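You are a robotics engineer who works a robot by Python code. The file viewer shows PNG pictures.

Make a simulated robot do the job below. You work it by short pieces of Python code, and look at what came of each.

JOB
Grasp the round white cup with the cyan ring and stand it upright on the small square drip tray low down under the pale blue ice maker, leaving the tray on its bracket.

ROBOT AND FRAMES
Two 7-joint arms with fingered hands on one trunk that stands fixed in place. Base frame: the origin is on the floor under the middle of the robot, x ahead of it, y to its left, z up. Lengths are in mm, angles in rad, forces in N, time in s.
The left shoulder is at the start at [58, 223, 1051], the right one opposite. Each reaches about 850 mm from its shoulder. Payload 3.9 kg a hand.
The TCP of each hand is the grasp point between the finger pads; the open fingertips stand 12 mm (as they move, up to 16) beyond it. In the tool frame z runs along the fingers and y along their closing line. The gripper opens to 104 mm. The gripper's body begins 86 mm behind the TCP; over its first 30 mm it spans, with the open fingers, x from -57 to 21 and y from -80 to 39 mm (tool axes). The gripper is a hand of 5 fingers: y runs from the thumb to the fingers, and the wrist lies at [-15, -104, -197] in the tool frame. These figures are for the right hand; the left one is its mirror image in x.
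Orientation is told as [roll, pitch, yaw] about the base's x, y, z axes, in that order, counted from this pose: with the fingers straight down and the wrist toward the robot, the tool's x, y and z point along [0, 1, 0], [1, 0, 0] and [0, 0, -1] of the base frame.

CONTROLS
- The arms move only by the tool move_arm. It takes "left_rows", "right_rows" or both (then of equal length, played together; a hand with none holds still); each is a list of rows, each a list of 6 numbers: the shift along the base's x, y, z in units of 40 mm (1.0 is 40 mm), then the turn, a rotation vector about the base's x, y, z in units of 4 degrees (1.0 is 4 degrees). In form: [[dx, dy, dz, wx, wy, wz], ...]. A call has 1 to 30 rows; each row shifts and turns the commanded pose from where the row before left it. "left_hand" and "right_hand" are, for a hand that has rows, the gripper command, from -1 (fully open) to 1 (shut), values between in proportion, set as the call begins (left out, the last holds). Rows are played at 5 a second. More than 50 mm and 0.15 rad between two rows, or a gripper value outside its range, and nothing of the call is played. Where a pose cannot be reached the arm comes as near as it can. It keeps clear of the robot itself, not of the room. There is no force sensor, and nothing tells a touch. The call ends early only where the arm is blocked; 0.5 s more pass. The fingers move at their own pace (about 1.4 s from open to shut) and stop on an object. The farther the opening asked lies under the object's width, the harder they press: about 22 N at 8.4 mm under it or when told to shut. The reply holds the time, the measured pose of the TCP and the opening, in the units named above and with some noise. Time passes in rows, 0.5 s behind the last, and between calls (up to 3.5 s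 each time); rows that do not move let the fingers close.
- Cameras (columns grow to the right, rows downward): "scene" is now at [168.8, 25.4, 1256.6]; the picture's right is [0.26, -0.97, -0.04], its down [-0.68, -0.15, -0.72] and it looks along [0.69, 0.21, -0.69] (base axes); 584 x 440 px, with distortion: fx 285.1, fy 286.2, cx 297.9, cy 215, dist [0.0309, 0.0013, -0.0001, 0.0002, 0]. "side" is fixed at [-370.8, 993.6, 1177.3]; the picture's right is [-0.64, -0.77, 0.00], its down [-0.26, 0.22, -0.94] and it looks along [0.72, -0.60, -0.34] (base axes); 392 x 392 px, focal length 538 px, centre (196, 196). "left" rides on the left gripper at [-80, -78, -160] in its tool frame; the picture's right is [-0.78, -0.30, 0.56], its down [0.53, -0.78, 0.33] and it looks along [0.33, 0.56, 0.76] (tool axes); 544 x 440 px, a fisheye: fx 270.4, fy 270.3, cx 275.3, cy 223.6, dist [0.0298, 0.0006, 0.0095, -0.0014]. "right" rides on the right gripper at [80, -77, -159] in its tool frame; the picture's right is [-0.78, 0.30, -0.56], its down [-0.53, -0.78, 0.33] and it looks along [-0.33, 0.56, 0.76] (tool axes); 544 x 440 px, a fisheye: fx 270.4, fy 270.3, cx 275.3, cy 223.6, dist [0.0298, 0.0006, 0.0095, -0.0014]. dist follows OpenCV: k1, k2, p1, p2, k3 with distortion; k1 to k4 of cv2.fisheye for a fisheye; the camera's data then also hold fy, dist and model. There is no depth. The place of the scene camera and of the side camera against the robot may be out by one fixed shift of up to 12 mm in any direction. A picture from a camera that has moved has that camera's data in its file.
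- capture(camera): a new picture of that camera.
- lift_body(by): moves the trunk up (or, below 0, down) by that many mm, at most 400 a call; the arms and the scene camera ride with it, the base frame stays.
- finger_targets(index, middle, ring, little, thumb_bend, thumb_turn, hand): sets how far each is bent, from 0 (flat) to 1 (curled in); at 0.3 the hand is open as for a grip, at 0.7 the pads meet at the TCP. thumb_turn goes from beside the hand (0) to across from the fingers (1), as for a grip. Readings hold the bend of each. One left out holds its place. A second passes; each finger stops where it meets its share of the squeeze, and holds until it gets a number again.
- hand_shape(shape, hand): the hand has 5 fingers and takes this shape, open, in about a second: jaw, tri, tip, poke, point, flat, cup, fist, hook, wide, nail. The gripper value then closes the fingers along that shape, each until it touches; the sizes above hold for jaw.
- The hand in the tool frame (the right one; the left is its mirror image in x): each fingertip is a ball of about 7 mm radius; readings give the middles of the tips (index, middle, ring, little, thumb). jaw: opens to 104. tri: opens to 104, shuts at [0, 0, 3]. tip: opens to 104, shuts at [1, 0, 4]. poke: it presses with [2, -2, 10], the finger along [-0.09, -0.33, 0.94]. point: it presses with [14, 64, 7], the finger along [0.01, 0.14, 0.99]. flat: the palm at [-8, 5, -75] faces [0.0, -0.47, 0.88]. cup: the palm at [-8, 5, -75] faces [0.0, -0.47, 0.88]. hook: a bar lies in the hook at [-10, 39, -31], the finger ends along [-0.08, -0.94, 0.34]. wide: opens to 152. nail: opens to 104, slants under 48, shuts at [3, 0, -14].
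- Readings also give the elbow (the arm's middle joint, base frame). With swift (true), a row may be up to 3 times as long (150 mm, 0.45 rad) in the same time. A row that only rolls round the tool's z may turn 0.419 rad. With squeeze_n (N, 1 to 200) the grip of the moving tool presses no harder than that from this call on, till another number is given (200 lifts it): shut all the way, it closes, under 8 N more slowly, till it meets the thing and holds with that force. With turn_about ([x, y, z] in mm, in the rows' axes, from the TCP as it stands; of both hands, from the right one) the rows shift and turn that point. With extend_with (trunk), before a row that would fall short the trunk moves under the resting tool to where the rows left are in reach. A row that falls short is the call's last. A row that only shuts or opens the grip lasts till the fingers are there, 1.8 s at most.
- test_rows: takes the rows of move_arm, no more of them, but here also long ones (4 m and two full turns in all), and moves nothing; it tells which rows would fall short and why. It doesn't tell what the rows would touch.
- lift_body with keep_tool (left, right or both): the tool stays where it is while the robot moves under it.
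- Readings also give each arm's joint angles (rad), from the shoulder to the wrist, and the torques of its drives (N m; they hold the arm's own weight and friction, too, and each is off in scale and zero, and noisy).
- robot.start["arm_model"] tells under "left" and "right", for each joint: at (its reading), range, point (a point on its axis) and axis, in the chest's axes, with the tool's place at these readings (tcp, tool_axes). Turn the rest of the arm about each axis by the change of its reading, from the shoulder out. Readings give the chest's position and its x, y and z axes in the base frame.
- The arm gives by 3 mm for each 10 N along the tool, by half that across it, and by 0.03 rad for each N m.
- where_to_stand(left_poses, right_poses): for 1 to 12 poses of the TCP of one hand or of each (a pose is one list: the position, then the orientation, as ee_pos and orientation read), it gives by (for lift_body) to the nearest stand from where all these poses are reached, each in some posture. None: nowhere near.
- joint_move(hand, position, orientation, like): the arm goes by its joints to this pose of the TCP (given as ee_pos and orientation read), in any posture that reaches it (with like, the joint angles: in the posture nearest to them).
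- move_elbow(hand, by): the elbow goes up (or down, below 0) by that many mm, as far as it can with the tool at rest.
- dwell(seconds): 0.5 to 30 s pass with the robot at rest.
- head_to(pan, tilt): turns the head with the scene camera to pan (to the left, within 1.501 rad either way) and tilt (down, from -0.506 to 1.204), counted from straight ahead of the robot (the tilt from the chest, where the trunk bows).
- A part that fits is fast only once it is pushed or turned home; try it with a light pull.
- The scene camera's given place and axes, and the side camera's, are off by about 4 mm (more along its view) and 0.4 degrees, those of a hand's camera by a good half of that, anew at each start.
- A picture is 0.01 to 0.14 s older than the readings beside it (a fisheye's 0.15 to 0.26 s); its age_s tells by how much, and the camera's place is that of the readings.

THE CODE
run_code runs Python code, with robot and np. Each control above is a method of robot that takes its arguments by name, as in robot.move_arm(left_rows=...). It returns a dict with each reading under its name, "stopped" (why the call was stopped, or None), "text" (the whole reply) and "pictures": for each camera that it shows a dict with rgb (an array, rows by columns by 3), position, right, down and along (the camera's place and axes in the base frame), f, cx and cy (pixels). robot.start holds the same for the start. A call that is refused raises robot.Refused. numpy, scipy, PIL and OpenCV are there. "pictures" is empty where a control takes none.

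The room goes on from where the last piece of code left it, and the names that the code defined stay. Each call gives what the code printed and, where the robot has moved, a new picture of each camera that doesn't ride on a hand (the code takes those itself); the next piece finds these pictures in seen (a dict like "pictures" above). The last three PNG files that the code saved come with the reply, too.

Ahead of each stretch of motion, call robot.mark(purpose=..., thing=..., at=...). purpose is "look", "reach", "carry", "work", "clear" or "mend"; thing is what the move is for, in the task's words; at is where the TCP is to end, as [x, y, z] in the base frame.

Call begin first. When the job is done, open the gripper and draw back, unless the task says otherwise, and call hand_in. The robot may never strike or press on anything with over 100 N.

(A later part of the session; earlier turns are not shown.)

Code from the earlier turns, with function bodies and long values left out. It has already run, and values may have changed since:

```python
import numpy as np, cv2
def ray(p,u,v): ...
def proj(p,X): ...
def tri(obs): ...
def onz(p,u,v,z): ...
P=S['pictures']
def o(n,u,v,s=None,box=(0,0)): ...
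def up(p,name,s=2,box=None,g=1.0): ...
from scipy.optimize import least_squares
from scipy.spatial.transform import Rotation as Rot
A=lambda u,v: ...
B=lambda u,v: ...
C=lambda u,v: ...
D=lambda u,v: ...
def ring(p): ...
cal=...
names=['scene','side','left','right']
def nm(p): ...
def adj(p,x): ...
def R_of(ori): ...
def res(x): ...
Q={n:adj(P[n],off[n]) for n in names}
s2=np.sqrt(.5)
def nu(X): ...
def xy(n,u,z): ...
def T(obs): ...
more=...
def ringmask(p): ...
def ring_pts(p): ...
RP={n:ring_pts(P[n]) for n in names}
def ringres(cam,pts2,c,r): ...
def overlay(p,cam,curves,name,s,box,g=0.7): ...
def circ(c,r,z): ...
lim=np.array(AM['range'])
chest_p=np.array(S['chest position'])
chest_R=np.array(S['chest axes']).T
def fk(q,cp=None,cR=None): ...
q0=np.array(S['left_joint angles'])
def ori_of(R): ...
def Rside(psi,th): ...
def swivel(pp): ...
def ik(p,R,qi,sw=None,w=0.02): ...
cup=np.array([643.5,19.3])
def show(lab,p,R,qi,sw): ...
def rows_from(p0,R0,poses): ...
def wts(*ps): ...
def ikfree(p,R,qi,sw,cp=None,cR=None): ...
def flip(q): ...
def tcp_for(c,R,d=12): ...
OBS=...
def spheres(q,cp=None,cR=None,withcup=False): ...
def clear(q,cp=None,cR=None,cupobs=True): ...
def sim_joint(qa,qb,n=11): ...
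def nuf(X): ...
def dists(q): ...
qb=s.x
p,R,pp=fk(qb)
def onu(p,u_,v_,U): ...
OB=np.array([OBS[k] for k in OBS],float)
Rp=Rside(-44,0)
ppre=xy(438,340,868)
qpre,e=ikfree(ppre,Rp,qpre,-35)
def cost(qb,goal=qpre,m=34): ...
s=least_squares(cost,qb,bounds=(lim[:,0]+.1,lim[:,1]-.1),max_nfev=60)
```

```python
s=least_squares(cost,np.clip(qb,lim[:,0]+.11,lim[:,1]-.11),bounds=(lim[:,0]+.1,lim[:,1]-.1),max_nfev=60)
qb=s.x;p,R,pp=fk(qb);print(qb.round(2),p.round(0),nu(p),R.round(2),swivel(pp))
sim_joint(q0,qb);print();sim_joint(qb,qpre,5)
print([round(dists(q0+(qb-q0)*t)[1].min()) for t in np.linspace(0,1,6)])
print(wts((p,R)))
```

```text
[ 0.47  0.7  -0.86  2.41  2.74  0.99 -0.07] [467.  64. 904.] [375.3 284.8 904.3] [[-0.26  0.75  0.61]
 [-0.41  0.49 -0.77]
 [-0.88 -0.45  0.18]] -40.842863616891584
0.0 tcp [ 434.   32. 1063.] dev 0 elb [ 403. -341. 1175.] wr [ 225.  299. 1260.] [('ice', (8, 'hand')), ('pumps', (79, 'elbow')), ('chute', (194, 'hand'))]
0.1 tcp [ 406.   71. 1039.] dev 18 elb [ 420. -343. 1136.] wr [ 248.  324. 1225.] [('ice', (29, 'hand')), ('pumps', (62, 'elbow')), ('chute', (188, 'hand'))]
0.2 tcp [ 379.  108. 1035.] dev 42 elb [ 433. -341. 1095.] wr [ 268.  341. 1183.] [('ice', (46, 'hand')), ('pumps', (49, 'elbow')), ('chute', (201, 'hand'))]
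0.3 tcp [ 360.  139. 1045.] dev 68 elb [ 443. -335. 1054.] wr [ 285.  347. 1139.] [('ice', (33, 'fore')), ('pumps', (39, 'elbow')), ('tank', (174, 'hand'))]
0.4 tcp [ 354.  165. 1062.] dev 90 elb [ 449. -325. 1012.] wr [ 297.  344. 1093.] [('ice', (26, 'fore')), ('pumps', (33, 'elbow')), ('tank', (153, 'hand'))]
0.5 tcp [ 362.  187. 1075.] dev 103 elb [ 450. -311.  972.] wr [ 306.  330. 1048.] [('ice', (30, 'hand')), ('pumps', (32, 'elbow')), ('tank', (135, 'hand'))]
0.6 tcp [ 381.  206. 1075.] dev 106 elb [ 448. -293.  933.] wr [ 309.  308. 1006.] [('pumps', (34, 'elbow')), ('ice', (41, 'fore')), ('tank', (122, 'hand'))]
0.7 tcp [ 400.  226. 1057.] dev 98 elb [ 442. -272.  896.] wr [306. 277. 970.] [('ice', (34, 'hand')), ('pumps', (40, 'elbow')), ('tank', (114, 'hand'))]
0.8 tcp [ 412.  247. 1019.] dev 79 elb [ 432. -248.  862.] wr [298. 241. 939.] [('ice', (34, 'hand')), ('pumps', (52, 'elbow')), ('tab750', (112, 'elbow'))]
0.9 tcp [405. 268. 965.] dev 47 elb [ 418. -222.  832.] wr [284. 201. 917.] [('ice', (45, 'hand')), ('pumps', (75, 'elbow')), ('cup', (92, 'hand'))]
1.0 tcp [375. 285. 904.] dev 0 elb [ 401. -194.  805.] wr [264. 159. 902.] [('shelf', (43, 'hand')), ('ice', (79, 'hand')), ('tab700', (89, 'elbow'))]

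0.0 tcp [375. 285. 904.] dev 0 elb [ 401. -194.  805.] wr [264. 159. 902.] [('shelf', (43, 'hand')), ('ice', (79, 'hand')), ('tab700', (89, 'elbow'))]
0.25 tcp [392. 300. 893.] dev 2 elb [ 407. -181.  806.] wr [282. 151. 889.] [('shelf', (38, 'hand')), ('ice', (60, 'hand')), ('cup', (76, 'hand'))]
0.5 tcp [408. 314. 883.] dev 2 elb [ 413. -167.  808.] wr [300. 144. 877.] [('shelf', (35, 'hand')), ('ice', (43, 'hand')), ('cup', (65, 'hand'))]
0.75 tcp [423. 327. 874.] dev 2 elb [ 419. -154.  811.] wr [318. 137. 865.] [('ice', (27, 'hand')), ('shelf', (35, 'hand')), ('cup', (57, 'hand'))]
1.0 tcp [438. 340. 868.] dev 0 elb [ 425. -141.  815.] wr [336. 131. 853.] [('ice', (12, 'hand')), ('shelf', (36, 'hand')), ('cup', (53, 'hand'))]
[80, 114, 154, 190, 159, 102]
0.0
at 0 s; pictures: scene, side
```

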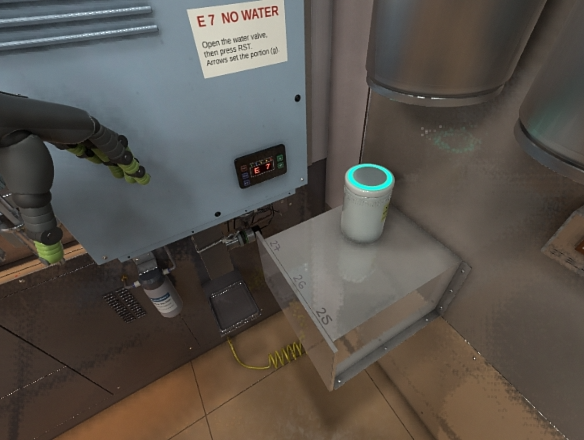

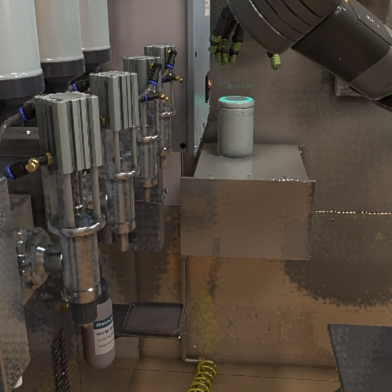

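```python
ub=lim[:,1]-.1;ub[3]=2.39;ub[4]=2.58
s=least_squares(cost,np.clip(qb,lim[:,0]+.11,ub-.01),bounds=(lim[:,0]+.1,ub),max_nfev=60)
qb=s.x;p,R,pp=fk(qb);print(qb.round(2),p.round(0),nu(p),R.round(2),swivel(pp))
sim_joint(q0,qb)
print([round(dists(q0+(qb-q0)*t)[1].min()) for t in np.linspace(0,1,6)])
print(wts((p,R)))
```

```text
[ 0.5   0.63 -0.95  2.39  2.58  1.07  0.07] [467.  57. 909.] [370.6 290.3 909.2] [[-0.2   0.72  0.66]
 [-0.5   0.51 -0.71]
 [-0.85 -0.47  0.26]] -43.85822916349409
0.0 tcp [ 434.   32. 1063.] dev 0 elb [ 403. -341. 1175.] wr [ 225.  299. 1260.] [('ice', (8, 'hand')), ('pumps', (79, 'elbow')), ('chute', (194, 'hand'))]
0.1 tcp [ 410.   74. 1040.] dev 13 elb [ 420. -343. 1133.] wr [ 249.  326. 1223.] [('ice', (25, 'hand')), ('pumps', (62, 'elbow')), ('chute', (186, 'hand'))]
0.2 tcp [ 386.  112. 1035.] dev 34 elb [ 434. -341. 1090.] wr [ 270.  343. 1180.] [('ice', (39, 'hand')), ('pumps', (48, 'elbow')), ('chute', (195, 'hand'))]
0.3 tcp [ 368.  145. 1044.] dev 59 elb [ 444. -334. 1047.] wr [ 288.  349. 1133.] [('ice', (29, 'fore')), ('pumps', (38, 'elbow')), ('tank', (170, 'hand'))]
0.4 tcp [ 364.  172. 1060.] dev 82 elb [ 450. -322. 1004.] wr [ 302.  344. 1084.] [('ice', (24, 'hand')), ('pumps', (32, 'elbow')), ('tank', (148, 'hand'))]
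0.5 tcp [ 371.  194. 1071.] dev 96 elb [ 451. -306.  962.] wr [ 310.  327. 1037.] [('ice', (29, 'hand')), ('pumps', (31, 'elbow')), ('tank', (130, 'hand'))]
0.6 tcp [ 388.  214. 1070.] dev 100 elb [ 448. -286.  922.] wr [313. 301. 994.] [('pumps', (34, 'elbow')), ('ice', (36, 'hand')), ('tank', (117, 'hand'))]
0.7 tcp [ 404.  233. 1052.] dev 94 elb [ 441. -262.  884.] wr [309. 266. 957.] [('ice', (33, 'hand')), ('pumps', (41, 'elbow')), ('tank', (111, 'hand'))]
0.8 tcp [ 412.  254. 1015.] dev 76 elb [ 429. -235.  850.] wr [299. 225. 928.] [('ice', (36, 'hand')), ('pumps', (58, 'elbow')), ('tab750', (109, 'elbow'))]
0.9 tcp [402. 274. 966.] dev 46 elb [ 414. -206.  820.] wr [282. 181. 907.] [('ice', (49, 'hand')), ('pumps', (83, 'elbow')), ('cup', (86, 'hand'))]
1.0 tcp [371. 290. 909.] dev 0 elb [ 395. -175.  795.] wr [258. 136. 894.] [('shelf', (42, 'hand')), ('ice', (84, 'hand')), ('tab700', (86, 'elbow'))]
[80, 119, 165, 194, 154, 90]
0.0
at 0 s; pictures: scene, side
```

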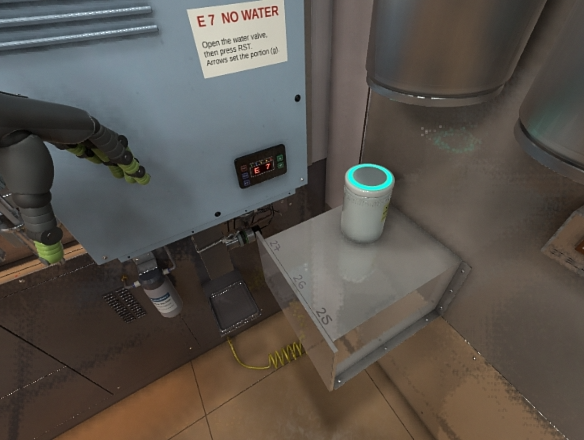

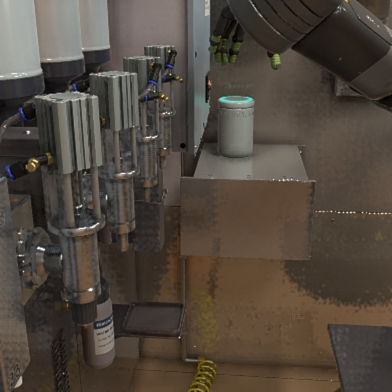

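```python
def rep(r):
    global last
    last=r
    print('stopped',r['stopped'],'t',r['time'],'tcp',r['left_ee_pos'],nu(r['left_ee_pos']),'ori',r['left_orientation'],'gap',r['left_finger_gap'])
    print(' q',r['left_joint angles'],'elbow',r['left_elbow'],nu(r['left_elbow']),'tau',r['left_joint torques'])
    print(' chest',r['chest position'],r['chest axes'][0],'right',r['right_ee_pos'],'tips',r['left_fingertips'],r['left_bend'])
robot.mark(purpose='reach',thing='white cup with the cyan ring',at=[652,11,860])
p,R,pp=fk(qb)
r=robot.joint_move(hand='left',position=[float(v) for v in p],orientation=[float(v) for v in ori_of(R)],like=[float(v) for v in qb])
print(r['text']);rep(r)
```

```text
time: 4.2
left_ee_pos: [475.0, 56.7, 939.8]
left_orientation: [-1.971, 0.475, 0.503]
left_finger_gap: 103.7
left_shape: jaw
left_bend: [0.3, 0.3, 0.3, 0.3, 0.3, 0.97]
left_fingertips: [[-6.5, 58.1, 2.8], [10.6, 59.2, 4.6], [28.2, 60.3, 0.4], [42.8, 57.1, -19.0], [0.2, -58.6, 2.5]]
left_joint angles: [1.311, 0.815, -1.742, 2.389, 2.56, 1.306, 0.719]
left_joint torques: [9.94, 2.83, 6.13, 2.97, -1.26, 0.12, -0.24]
left_elbow: [273.8, 448.0, 950.7]
right_ee_pos: [306.4, -341.5, 1024.5]
right_orientation: [0.0, 0.001, 0.001]
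right_finger_gap: 103.7
right_shape: jaw
right_bend: [0.3, 0.3, 0.3, 0.3, 0.3, 0.97]
right_fingertips: [[5.4, 58.2, 2.9], [-10.0, 59.8, 3.8], [-28.6, 58.9, -0.5], [-43.5, 56.9, -19.6], [0.0, -59.6, 2.0]]
right_joint angles: [1.763, 1.691, -0.777, 2.419, -1.391, 1.635, -2.381]
right_joint torques: [2.13, -0.97, 4.24, -3.41, -0.54, -0.52, 0.04]
right_elbow: [31.1, -551.2, 1063.4]
trunk travel left (down, up): [-175.0, 216.0]
chest position: [17.5, -1.4, 1057.8]
chest axes: [[0.9862, 0.0001, -0.1653], [0.0001, 1.0, 0.0013], [0.1653, -0.0013, 0.9862]]
head pan, tilt: [0.262, 0.602]
stopped (left hand): the arm was blocked; the commanded pose is now the measured one
stopped stopped (left hand): the arm was blocked; the commanded pose is now the measured one t 4.2 tcp [475.0, 56.7, 939.8] [376.  295.8 939.8] ori [-1.971, 0.475, 0.503] gap 103.7
 q [1.311, 0.815, -1.742, 2.389, 2.56, 1.306, 0.719] elbow [273.8, 448.0, 950.7] [ 510.4 -123.2  950.7] tau [9.94, 2.83, 6.13, 2.97, -1.26, 0.12, -0.24]
 chest [17.5, -1.4, 1057.8] [0.9862, 0.0001, -0.1653] right [306.4, -341.5, 1024.5] tips [[-6.5, 58.1, 2.8], [10.6, 59.2, 4.6], [28.2, 60.3, 0.4], [42.8, 57.1, -19.0], [0.2, -58.6, 2.5]] [0.3, 0.3, 0.3, 0.3, 0.3, 0.97]
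at 4 s; pictures: scene, side
```

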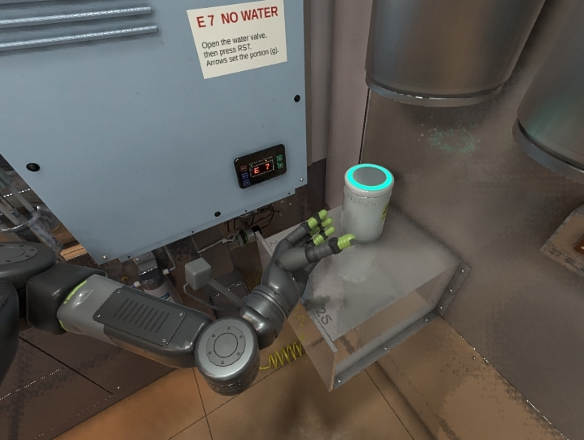

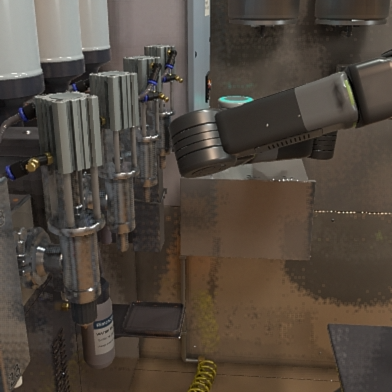

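```python
up(seen['scene'],'a.png',2.4,None,0.75)
up(seen['side'],'b.png',5,(100,0,392,260),0.7)
q=np.array(last['left_joint angles']);p_,R_,pp=fk(q);print(p_.round(0),swivel(pp),clear(q))
for sw in(10,5,0,-10,-20,-30,-44):
    qq,e=ikfree(p,R,q,sw);print(sw,qq.round(2),nu(fk(qq)[2][3]),((q-q0)/(qq-q0)).round(2))
```

```text
[475.  58. 939.] -3.531105330051215 [('pumps', (-27, 'elbow')), ('ice', (15, 'fore')), ('shelf', (67, 'hand'))]
10 [ 1.57  0.68 -2.09  2.39  2.64  1.55  0.86] [517.4 -69.9 995.6] [0.78 0.89 0.87 0.97 0.89 0.92 3.39]
5 [ 1.48  0.72 -1.99  2.39  2.62  1.51  0.79] [515.2 -84.4 975.6] [0.84 0.92 0.9  0.97 0.92 0.93 1.53]
0 [ 1.38  0.74 -1.89  2.39  2.6   1.47  0.72] [510.9 -98.1 955.4] [0.93 0.94 0.94 0.97 0.94 0.94 0.99]
-10 [ 1.17  0.78 -1.66  2.39  2.58  1.38  0.57] [ 496.3 -123.   915.1] [1.19 0.97 1.04 0.97 0.98 0.97 0.58]
-20 [ 0.95  0.77 -1.43  2.39  2.56  1.29  0.43] [ 474.2 -143.9  876.1] [1.67 0.96 1.16 0.97 1.   1.01 0.41]
-30 [ 0.74  0.73 -1.21  2.39  2.56  1.2   0.28] [ 445.1 -160.3  839.5] [2.7  0.93 1.3  0.97 1.   1.04 0.32]
-44 [ 0.49  0.63 -0.95  2.39  2.58  1.07  0.06] [ 394.6 -174.7  794.4] [10.5   0.86  1.54  0.97  0.97  1.1   0.24]
at 4 s; pictures: a.png, b.png
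```

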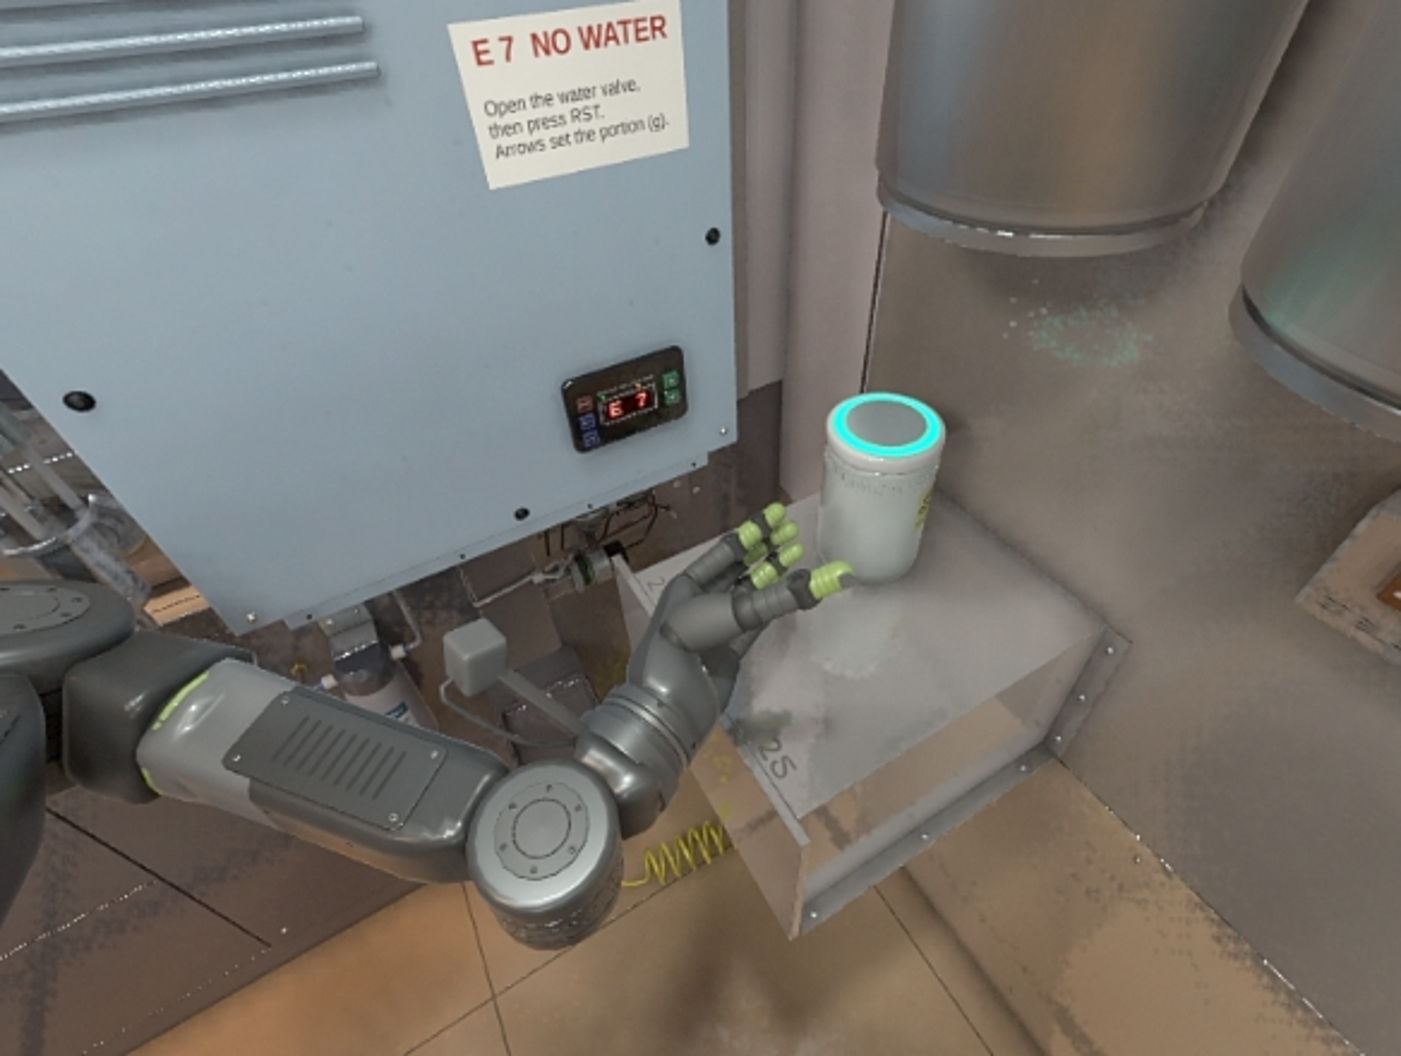

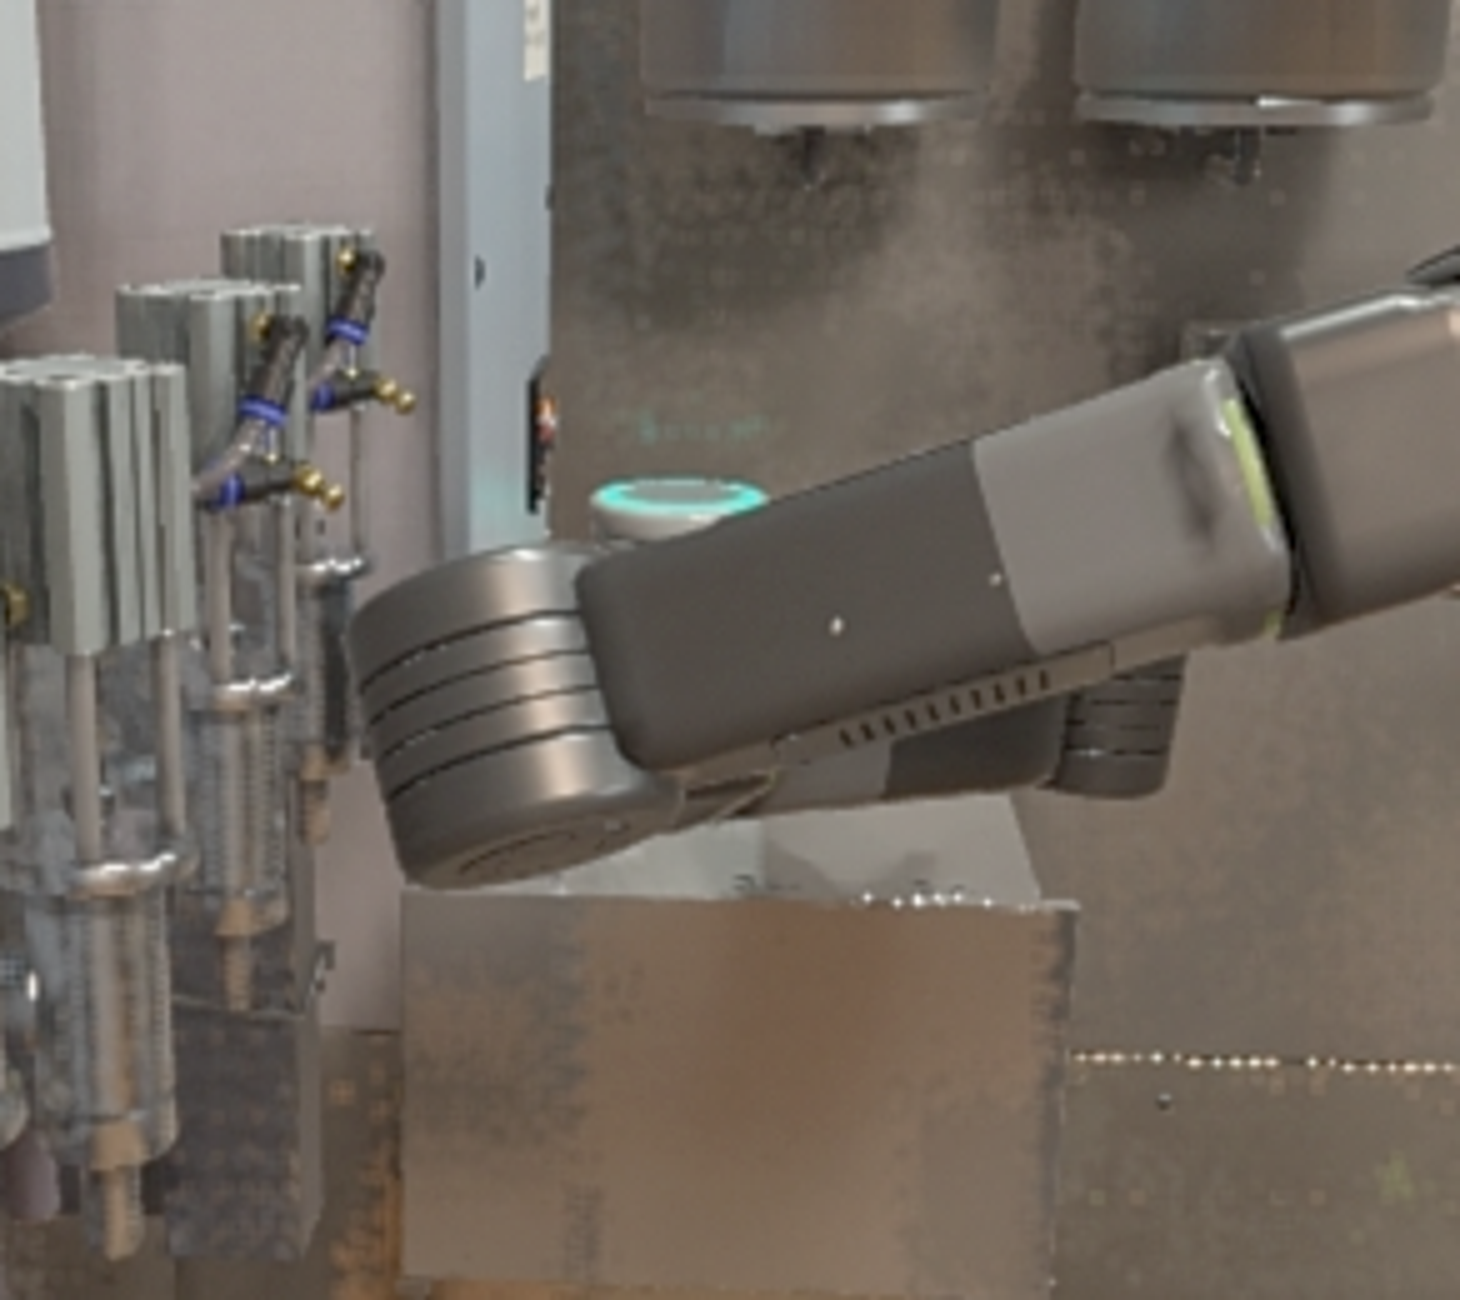

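```python
robot.mark(purpose='mend',thing='left elbow away from the pump',at=[475,57,940])
r=robot.move_elbow(hand='left',by=-140)
print(r['text'].splitlines()[-1]);rep(r)
q=np.array(last['left_joint angles']);p_,R_,pp=fk(q);print(p_.round(0),swivel(pp),clear(q))
```

```text
head pan, tilt: [0.262, 0.602]
stopped None t 5.9 tcp [475.9, 57.2, 939.8] [377.  296.1 939.8] ori [-1.972, 0.474, 0.498] gap 103.7
 q [0.55, 0.672, -0.918, 2.386, 2.615, 0.967, 0.15] elbow [169.1, 413.4, 809.0] [ 411.9 -172.7  809. ] tau [7.63, 4.68, 4.72, 4.92, -1.16, -0.44, -0.22]
 chest [18.2, -0.5, 1057.8] [0.9863, 0.0002, -0.1652] right [307.3, -342.3, 1024.4] tips [[-6.5, 58.1, 2.8], [10.6, 59.2, 4.6], [28.2, 60.3, 0.4], [42.8, 57.1, -19.0], [0.2, -58.6, 2.5]] [0.3, 0.3, 0.3, 0.3, 0.3, 0.97]
[475.  58. 939.] -40.099912470175234 [('shelf', (67, 'hand')), ('cup', (74, 'hand')), ('ice', (79, 'hand'))]
at 6 s; pictures: scene, side
```

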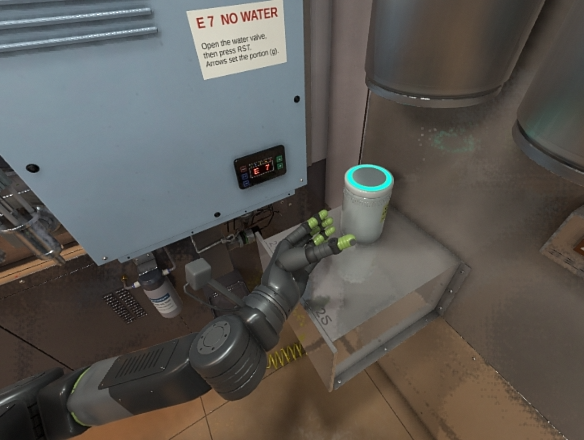

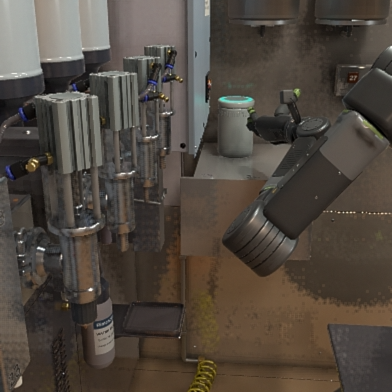

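```python
robot.mark(purpose='reach',thing='white cup with the cyan ring',at=[652,11,860])
r=robot.hand_shape(shape='wide',hand='left');rep(r)
L1=robot.capture(camera='left')['pictures']['left']
up(L1,'a.png',2.4,None,0.8)
S1=robot.capture(camera='scene')['pictures']['scene'];D1=robot.capture(camera='side')['pictures']['side']
up(S1,'b.png',5,(180,140,440,400),0.75)
up(D1,'c.png',5,(170,0,392,290),0.7)
```

```text
stopped None t 6.8 tcp [475.6, 56.1, 939.4] [376.  296.6 939.4] ori [-1.973, 0.476, 0.499] gap 127.3
 q [0.55, 0.672, -0.922, 2.386, 2.613, 0.969, 0.154] elbow [169.1, 413.4, 809.0] [ 411.9 -172.7  809. ] tau [8.53, 4.21, 5.23, 5.06, -1.1, -0.44, -0.29]
 chest [18.5, -0.4, 1057.8] [0.9862, 0.0002, -0.1654] right [307.5, -342.3, 1024.2] tips [[-5.6, 82.1, -13.3], [11.2, 82.2, -11.2], [27.9, 80.3, -13.5], [45.8, 74.9, -35.0], [-0.9, -83.0, -14.7]] [0.14, 0.17, 0.16, 0.04, 0.0, 0.84]
at 7 s; pictures: scene, side, a.png, b.png, c.png
```

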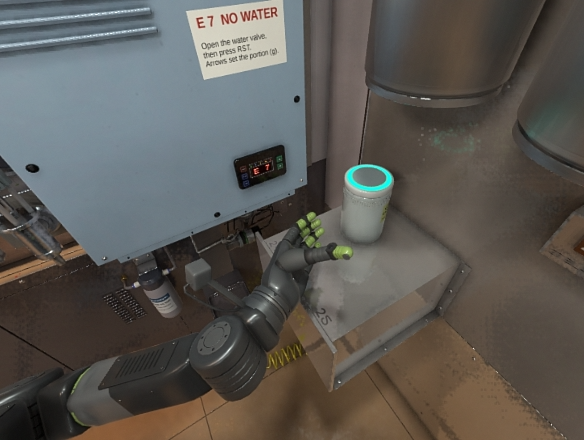

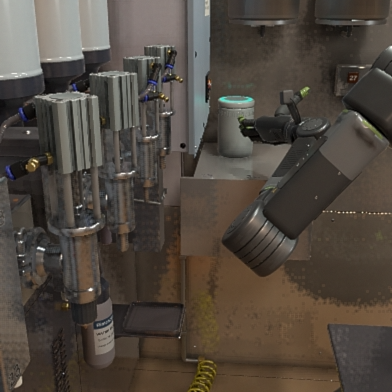

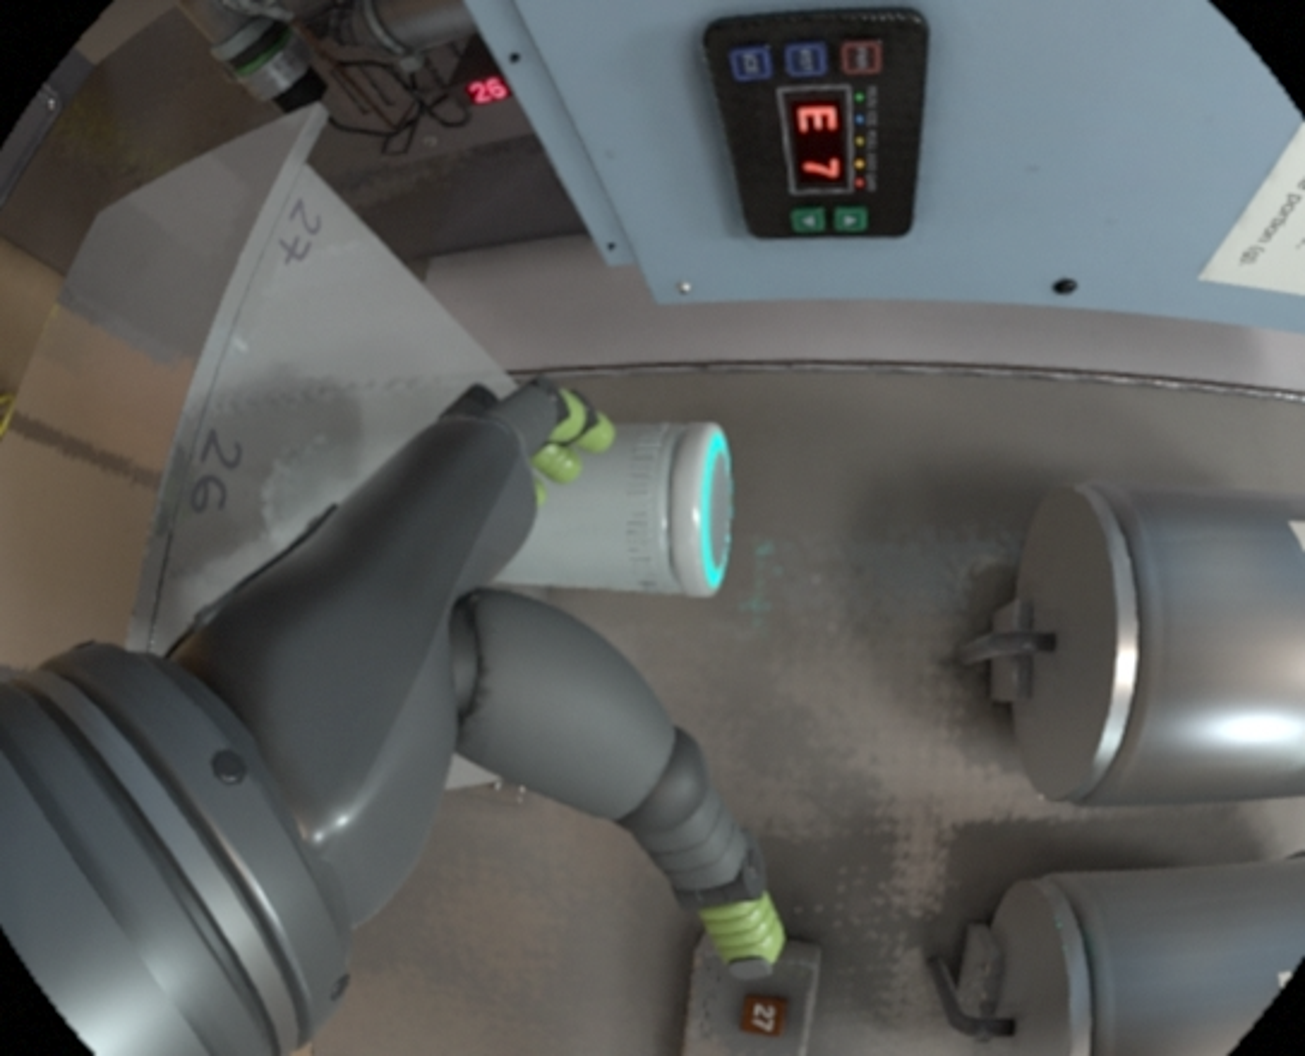

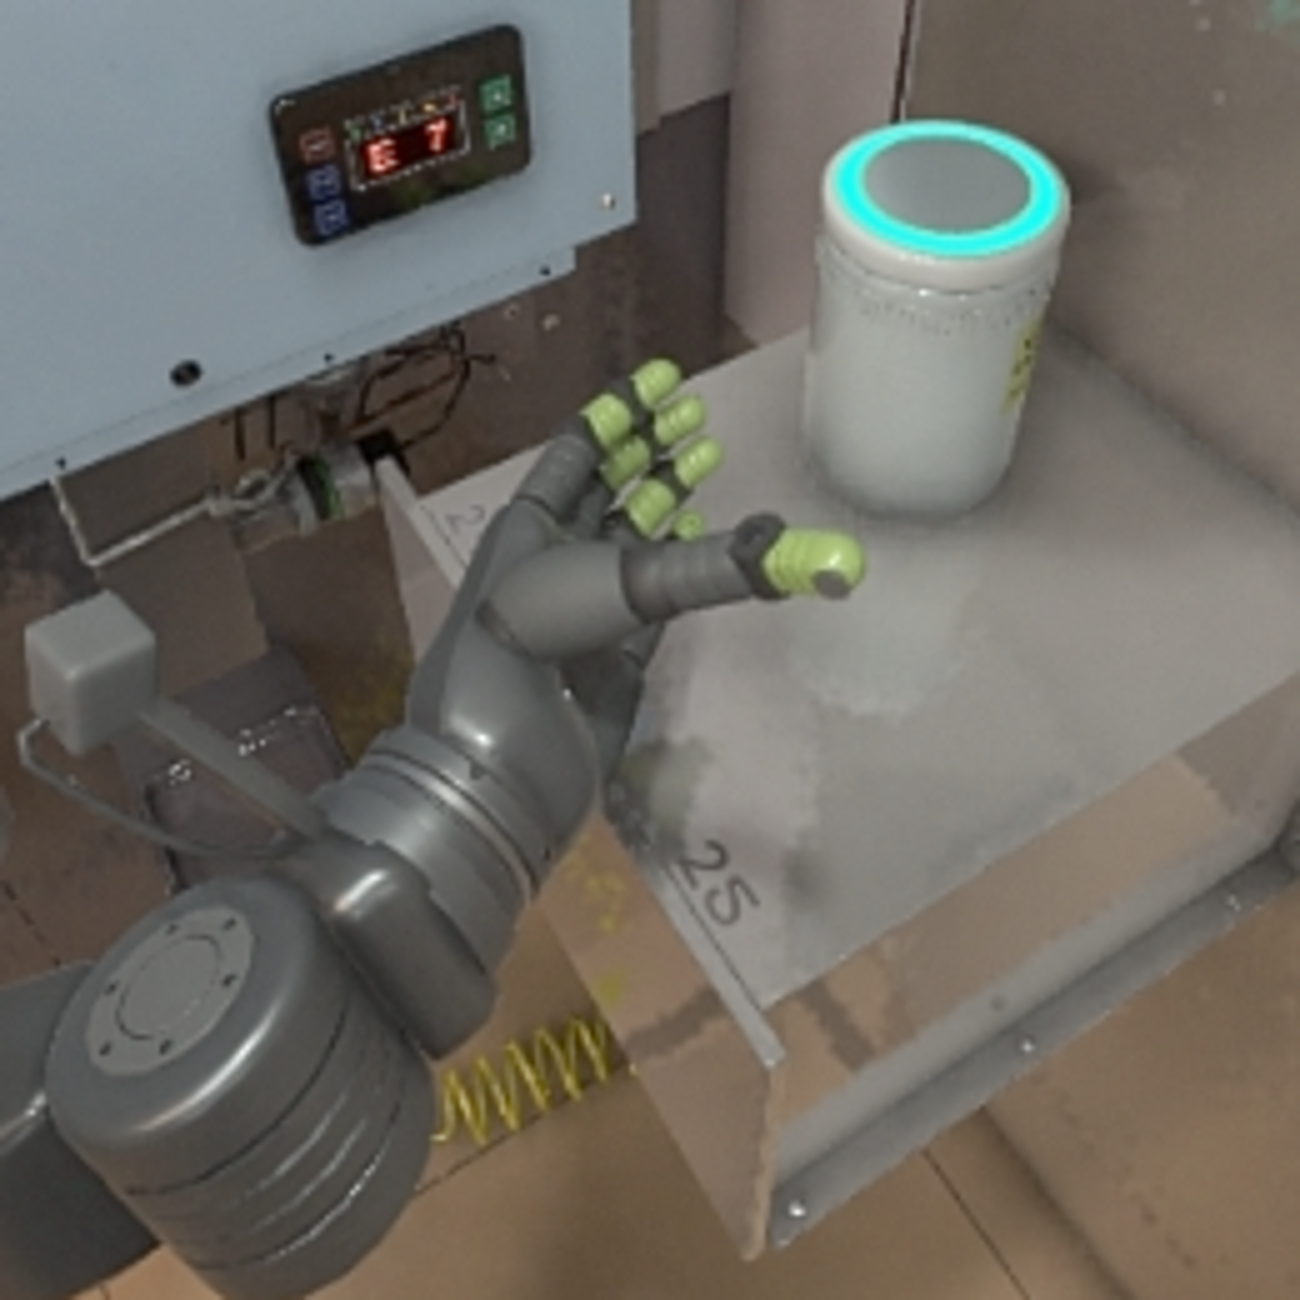

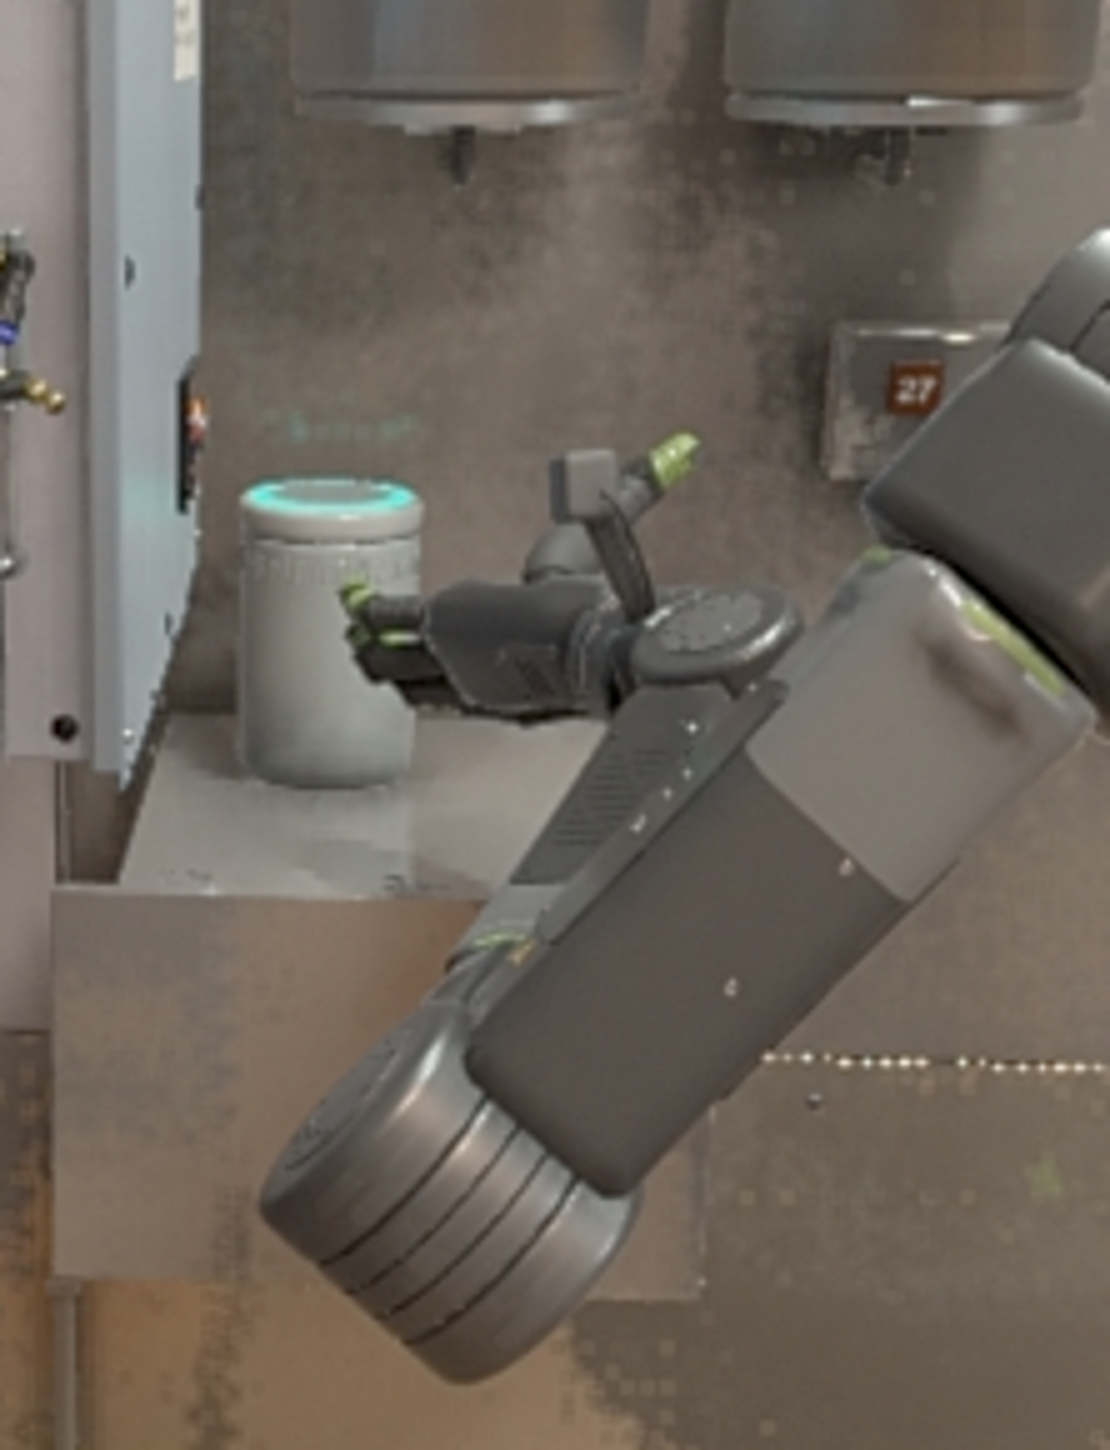

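```python
def adjc(p,x):
    M=np.array([p['right'],p['down'],p['along']]).T
    q=dict(p);q['position']=np.array(p['position'])+M@x[:3];M2=M@Rot.from_rotvec(x[3:]).as_matrix()
    q['right'],q['down'],q['along']=M2.T;return q
VIEW={'scene':('scene',P['scene']),'side':('side',P['side']),'left':('left',P['left']),'right':('right',P['right']),'L1':('left',L1),'S1':('scene',S1)}
def px(n,u,v,s=2.4,box=(0,0)): return (n,(u+.5)/s-.5+box[0],(v+.5)/s-.5+box[1])
CAL={k:[(nm(p),u,v) for p,u,v in v_] for k,v_ in cal.items() if k!='cuptop'}
CAL['screw'].append(px('L1',1064,286));CAL['paper'].append(px('L1',1199,279));CAL['icebr'].append(px('L1',658,304))
CAL['plate top far'].append(px('L1',324,106));CAL['plate bot far'].append(px('L1',97,213))
CAL['s3']=[px('scene',724,430),px('left',822,234),px('L1',684,287)]
CAL['h1']=[px('scene',694,464),px('left',825,287),px('L1',611,246)]
CAL['h2']=[px('scene',590,505),px('left',789,401),px('L1',515,58)]
CAL['b27']=[px('right',549,277),px('L1',764,1018),px('side',916,388,5,(170,0))]
Rn=R_of(last['left_orientation']);pn=np.array(last['left_ee_pos']);tips=np.array(last['left_fingertips'])@Rn.T+pn
KNOWN=[(tips[4],px('S1',840,563,5,(180,140))),(tips[4],px('side',684,449,5,(170,0))),(tips[0],px('S1',662,378,5,(180,140))),(tips[2],px('S1',705,455,5,(180,140)))]
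RPs=dict(RP);RPs['L1']=ring_pts(L1)
def bundle(x0=None):
    keys=list(CAL);vs=list(VIEW)
    X0=np.array([tri([(VIEW[n][1],u,v) for n,u,v in CAL[k]])[0] for k in keys])
    def cams(x):
        return {n:adjc(VIEW[n][1],x[6*names.index(VIEW[n][0]):][:6]+x[28+6*j:][:6]) for j,n in enumerate(vs)}
    b=28+6*len(vs)
    def res(x):
        Qc=cams(x);X=x[b:].reshape(-1,3);r=[]
        for k,Xk in zip(keys,X):
            for n,u,v in CAL[k]: r+=list((proj(Qc[n],Xk)[0]-[u,v])/0.6)
        for Xk,(n,u,v) in KNOWN: r+=list((proj(Qc[n],Xk)[0]-[u,v])/1.2)
        for n in('scene','left','right'):
            r+=list(ringres(Qc[n],RPs[n][::3],x[24:27],x[27])/0.8)
        for i,n in enumerate(names):
            sp,sr=(8,0.006) if i<2 else (2.5,0.005)
            r+=list(x[6*i:6*i+3]/sp)+list(x[6*i+3:6*i+6]/sr)
        for j in range(len(vs)): r+=list(x[28+6*j:][:3]/0.6)+list(x[31+6*j:][:3]/0.0015)
        return np.array(r)
    s=least_squares(res,np.r_[np.zeros(24),643,19,921,42,np.zeros(6*len(vs)),X0.ravel()],loss='soft_l1',x_scale='jac',max_nfev=30)
    return s,cams(s.x),dict(zip(keys,s.x[b:].reshape(-1,3)))
s,QQ,XX=bundle()
print('cost',s.cost,'cup',s.x[24:28].round(1),nu(s.x[24:27]))
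for i,n in enumerate(names): print(n,s.x[6*i:6*i+3].round(1),np.degrees(s.x[6*i+3:6*i+6]).round(2))
for k in XX: print(k,nu(XX[k]))
c=s.x[24:28]
cv=[circ(c,c[3],c[2])]+[circ(c,47.5,z) for z in(c[2]-8,c[2]-40,c[2]-70)]
overlay(L1,QQ['L1'],cv,'a.png',7,(200,150,330,270))
def T2(obs):
    X,r=tri([(QQ[nm(p)],u,v) for p,u,v in obs]); return X,nu(X),r
for k in more: print(k,*T2(more[k]))
```

```text
cost 247.96651140452656 cup [642.7  17.4 921.6  42.2] [466.7 442.2 921.6]
scene [ 3.2 -1.6  0.8] [-0.01  0.14  0.16]
side [1.1 5.5 3.9] [-0.12 -0.1   0.14]
left [-0.7 -0.6  1.4] [-0.06 -0.03  0.02]
right [ 1.8  1.4 -3.8] [-0.13 -0.03  0.08]
plate top far [589.8 232.9 774.7]
plate top near [276.8 231.4 771.9]
plate bot near [276.7 232.  572.3]
plate bot far [590.2 229.8 570.5]
shelf back near [289.5 555.2 772.9]
screw [ 530.4  324.6 1080.2]
screw2 [531.2 154.3 918. ]
paper [ 576.3  227.4 1116.6]
icebr [531.4 339.4 908. ]
chute fl [620.8 100.3 643.9]
chute fr [621.2 161.1 638.5]
brk fl [574.2  64.2 446.8]
s3 [530.5 326.8 922.8]
h1 [531.1 297.1 900. ]
h2 [530.4 204.4 900.8]
b27 [160.2 513.2 970.5]
chute mid [505.6 366.1 759.6] [616.4  98.6 759.6] [0.5, 0.5]
noz1 [343.3 472.5 899.7] [576.9 -91.4 899.7] [0.1, 0.1]
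noz2 [234.5 582.7 895.7] [ 577.8 -246.2  895.7] [0.5, 0.5]
tray fl [460.8 359.3 457.3] [579.9  71.8 457.3] [2.3, 1.3, 3.4]
tray fr [539.6 276.9 459.2] [577.4 185.8 459.2] [2.2, 3.5, 2.7]
tray br [633.6 369.5 458. ] [709.3 186.7 458. ] [3.0, 0.8, 2.8]
tray bl [553.9 449.8 457.6] [709.7  73.6 457.6] [1.5, 2.0, 1.8]
filter bottom [493.4 545.8 437.1] [734.8 -37.1 437.1] [4.3, 1.8, 5.9]
motor [593.1 299.5 723.6] [631.2 207.6 723.6] [3.0, 1.0, 3.5]
at 7 s; pictures: a.png
```

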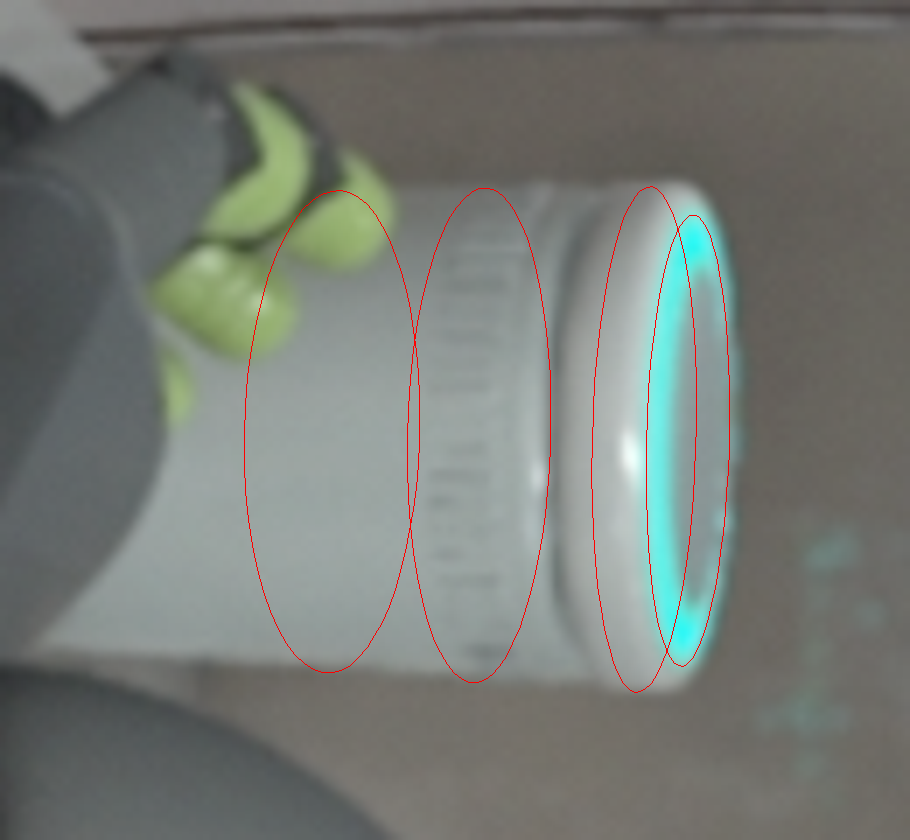

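```python
from scipy.interpolate import CubicSpline,PchipInterpolator
from scipy.spatial.transform import Slerp,RotationSpline
cup=np.array([642.7,17.4])
def now(k=4):
    rs=[robot.capture(camera='side') for _ in range(k)]
    if 'left_ee_pos' not in rs[0]: rs=[last]
    return np.mean([r['left_ee_pos'] for r in rs],0),Rot.from_matrix([R_of(r['left_orientation']) for r in rs]).mean().as_matrix(),rs[-1]
pc,Rc,rr=now(2);print(pc,rr.get('left_finger_gap'),rr.get('time'),list(rr)[:6])
def path(p0,R0,wps,n,ease=0.35,wrot=150):
    Ps=np.array([p0]+[w[0] for w in wps],float);Rs=Rot.from_matrix([R0]+[w[1] for w in wps])
    d=np.hypot(np.linalg.norm(np.diff(Ps,axis=0),axis=1),wrot*(Rs[1:]*Rs[:-1].inv()).magnitude())
    s_=np.r_[0,np.cumsum(d)];s_/=s_[-1]
    t=(np.arange(n)+.5)/n;v=np.minimum(1,np.minimum(t,1-t)/ease*.85+.15);tt=np.cumsum(v)/v.sum();tt=np.clip(tt,0,1)
    pos=PchipInterpolator(s_,Ps)(tt)
    rv=PchipInterpolator(s_,(Rs*Rs[-1].inv()).as_rotvec())(tt)
    return [(pos[i],(Rot.from_rotvec(rv[i])*Rs[-1]).as_matrix()) for i in range(n)]
def tst(ps,p0=None,R0=None):
    r=robot.test_rows(left_rows=rows_from(pc if p0 is None else p0,Rc if R0 is None else R0,ps));print(r['text'].split('\n')[0])
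Rg=Rside(-45,0);pg=np.r_[cup,860]+12*Rg[:,2]
app=[(xy(425,338,874),Rg),(xy(448,366,862),Rg),(xy(464,405,860),Rg),(pg,Rg)]
def cp(n,u,zb,psi): R=Rside(psi,0);return (xy(n,u,zb+87.5)+12*R[:,2],R)
car=[cp(466.7,442.2,792,-45),cp(448,380,795,-44),cp(445,260,795,-40),cp(445,160,790,-33),cp(455,135,700,-28),cp(490,128,560,-22),cp(540,128,480,-18),cp(644,129,472,-15),cp(644,129,449,-15)]
tst(app);tst(app+car[:5]);tst(app+car)
```

```text
[475.6  56.1 939.4] 127.3 6.8 ['stopped', 'text', 'time', 'left_ee_pos', 'left_orientation', 'left_finger_gap']
every row is in reach
every row is in reach
every row is in reach
at 7 s; pictures: scene, side
```

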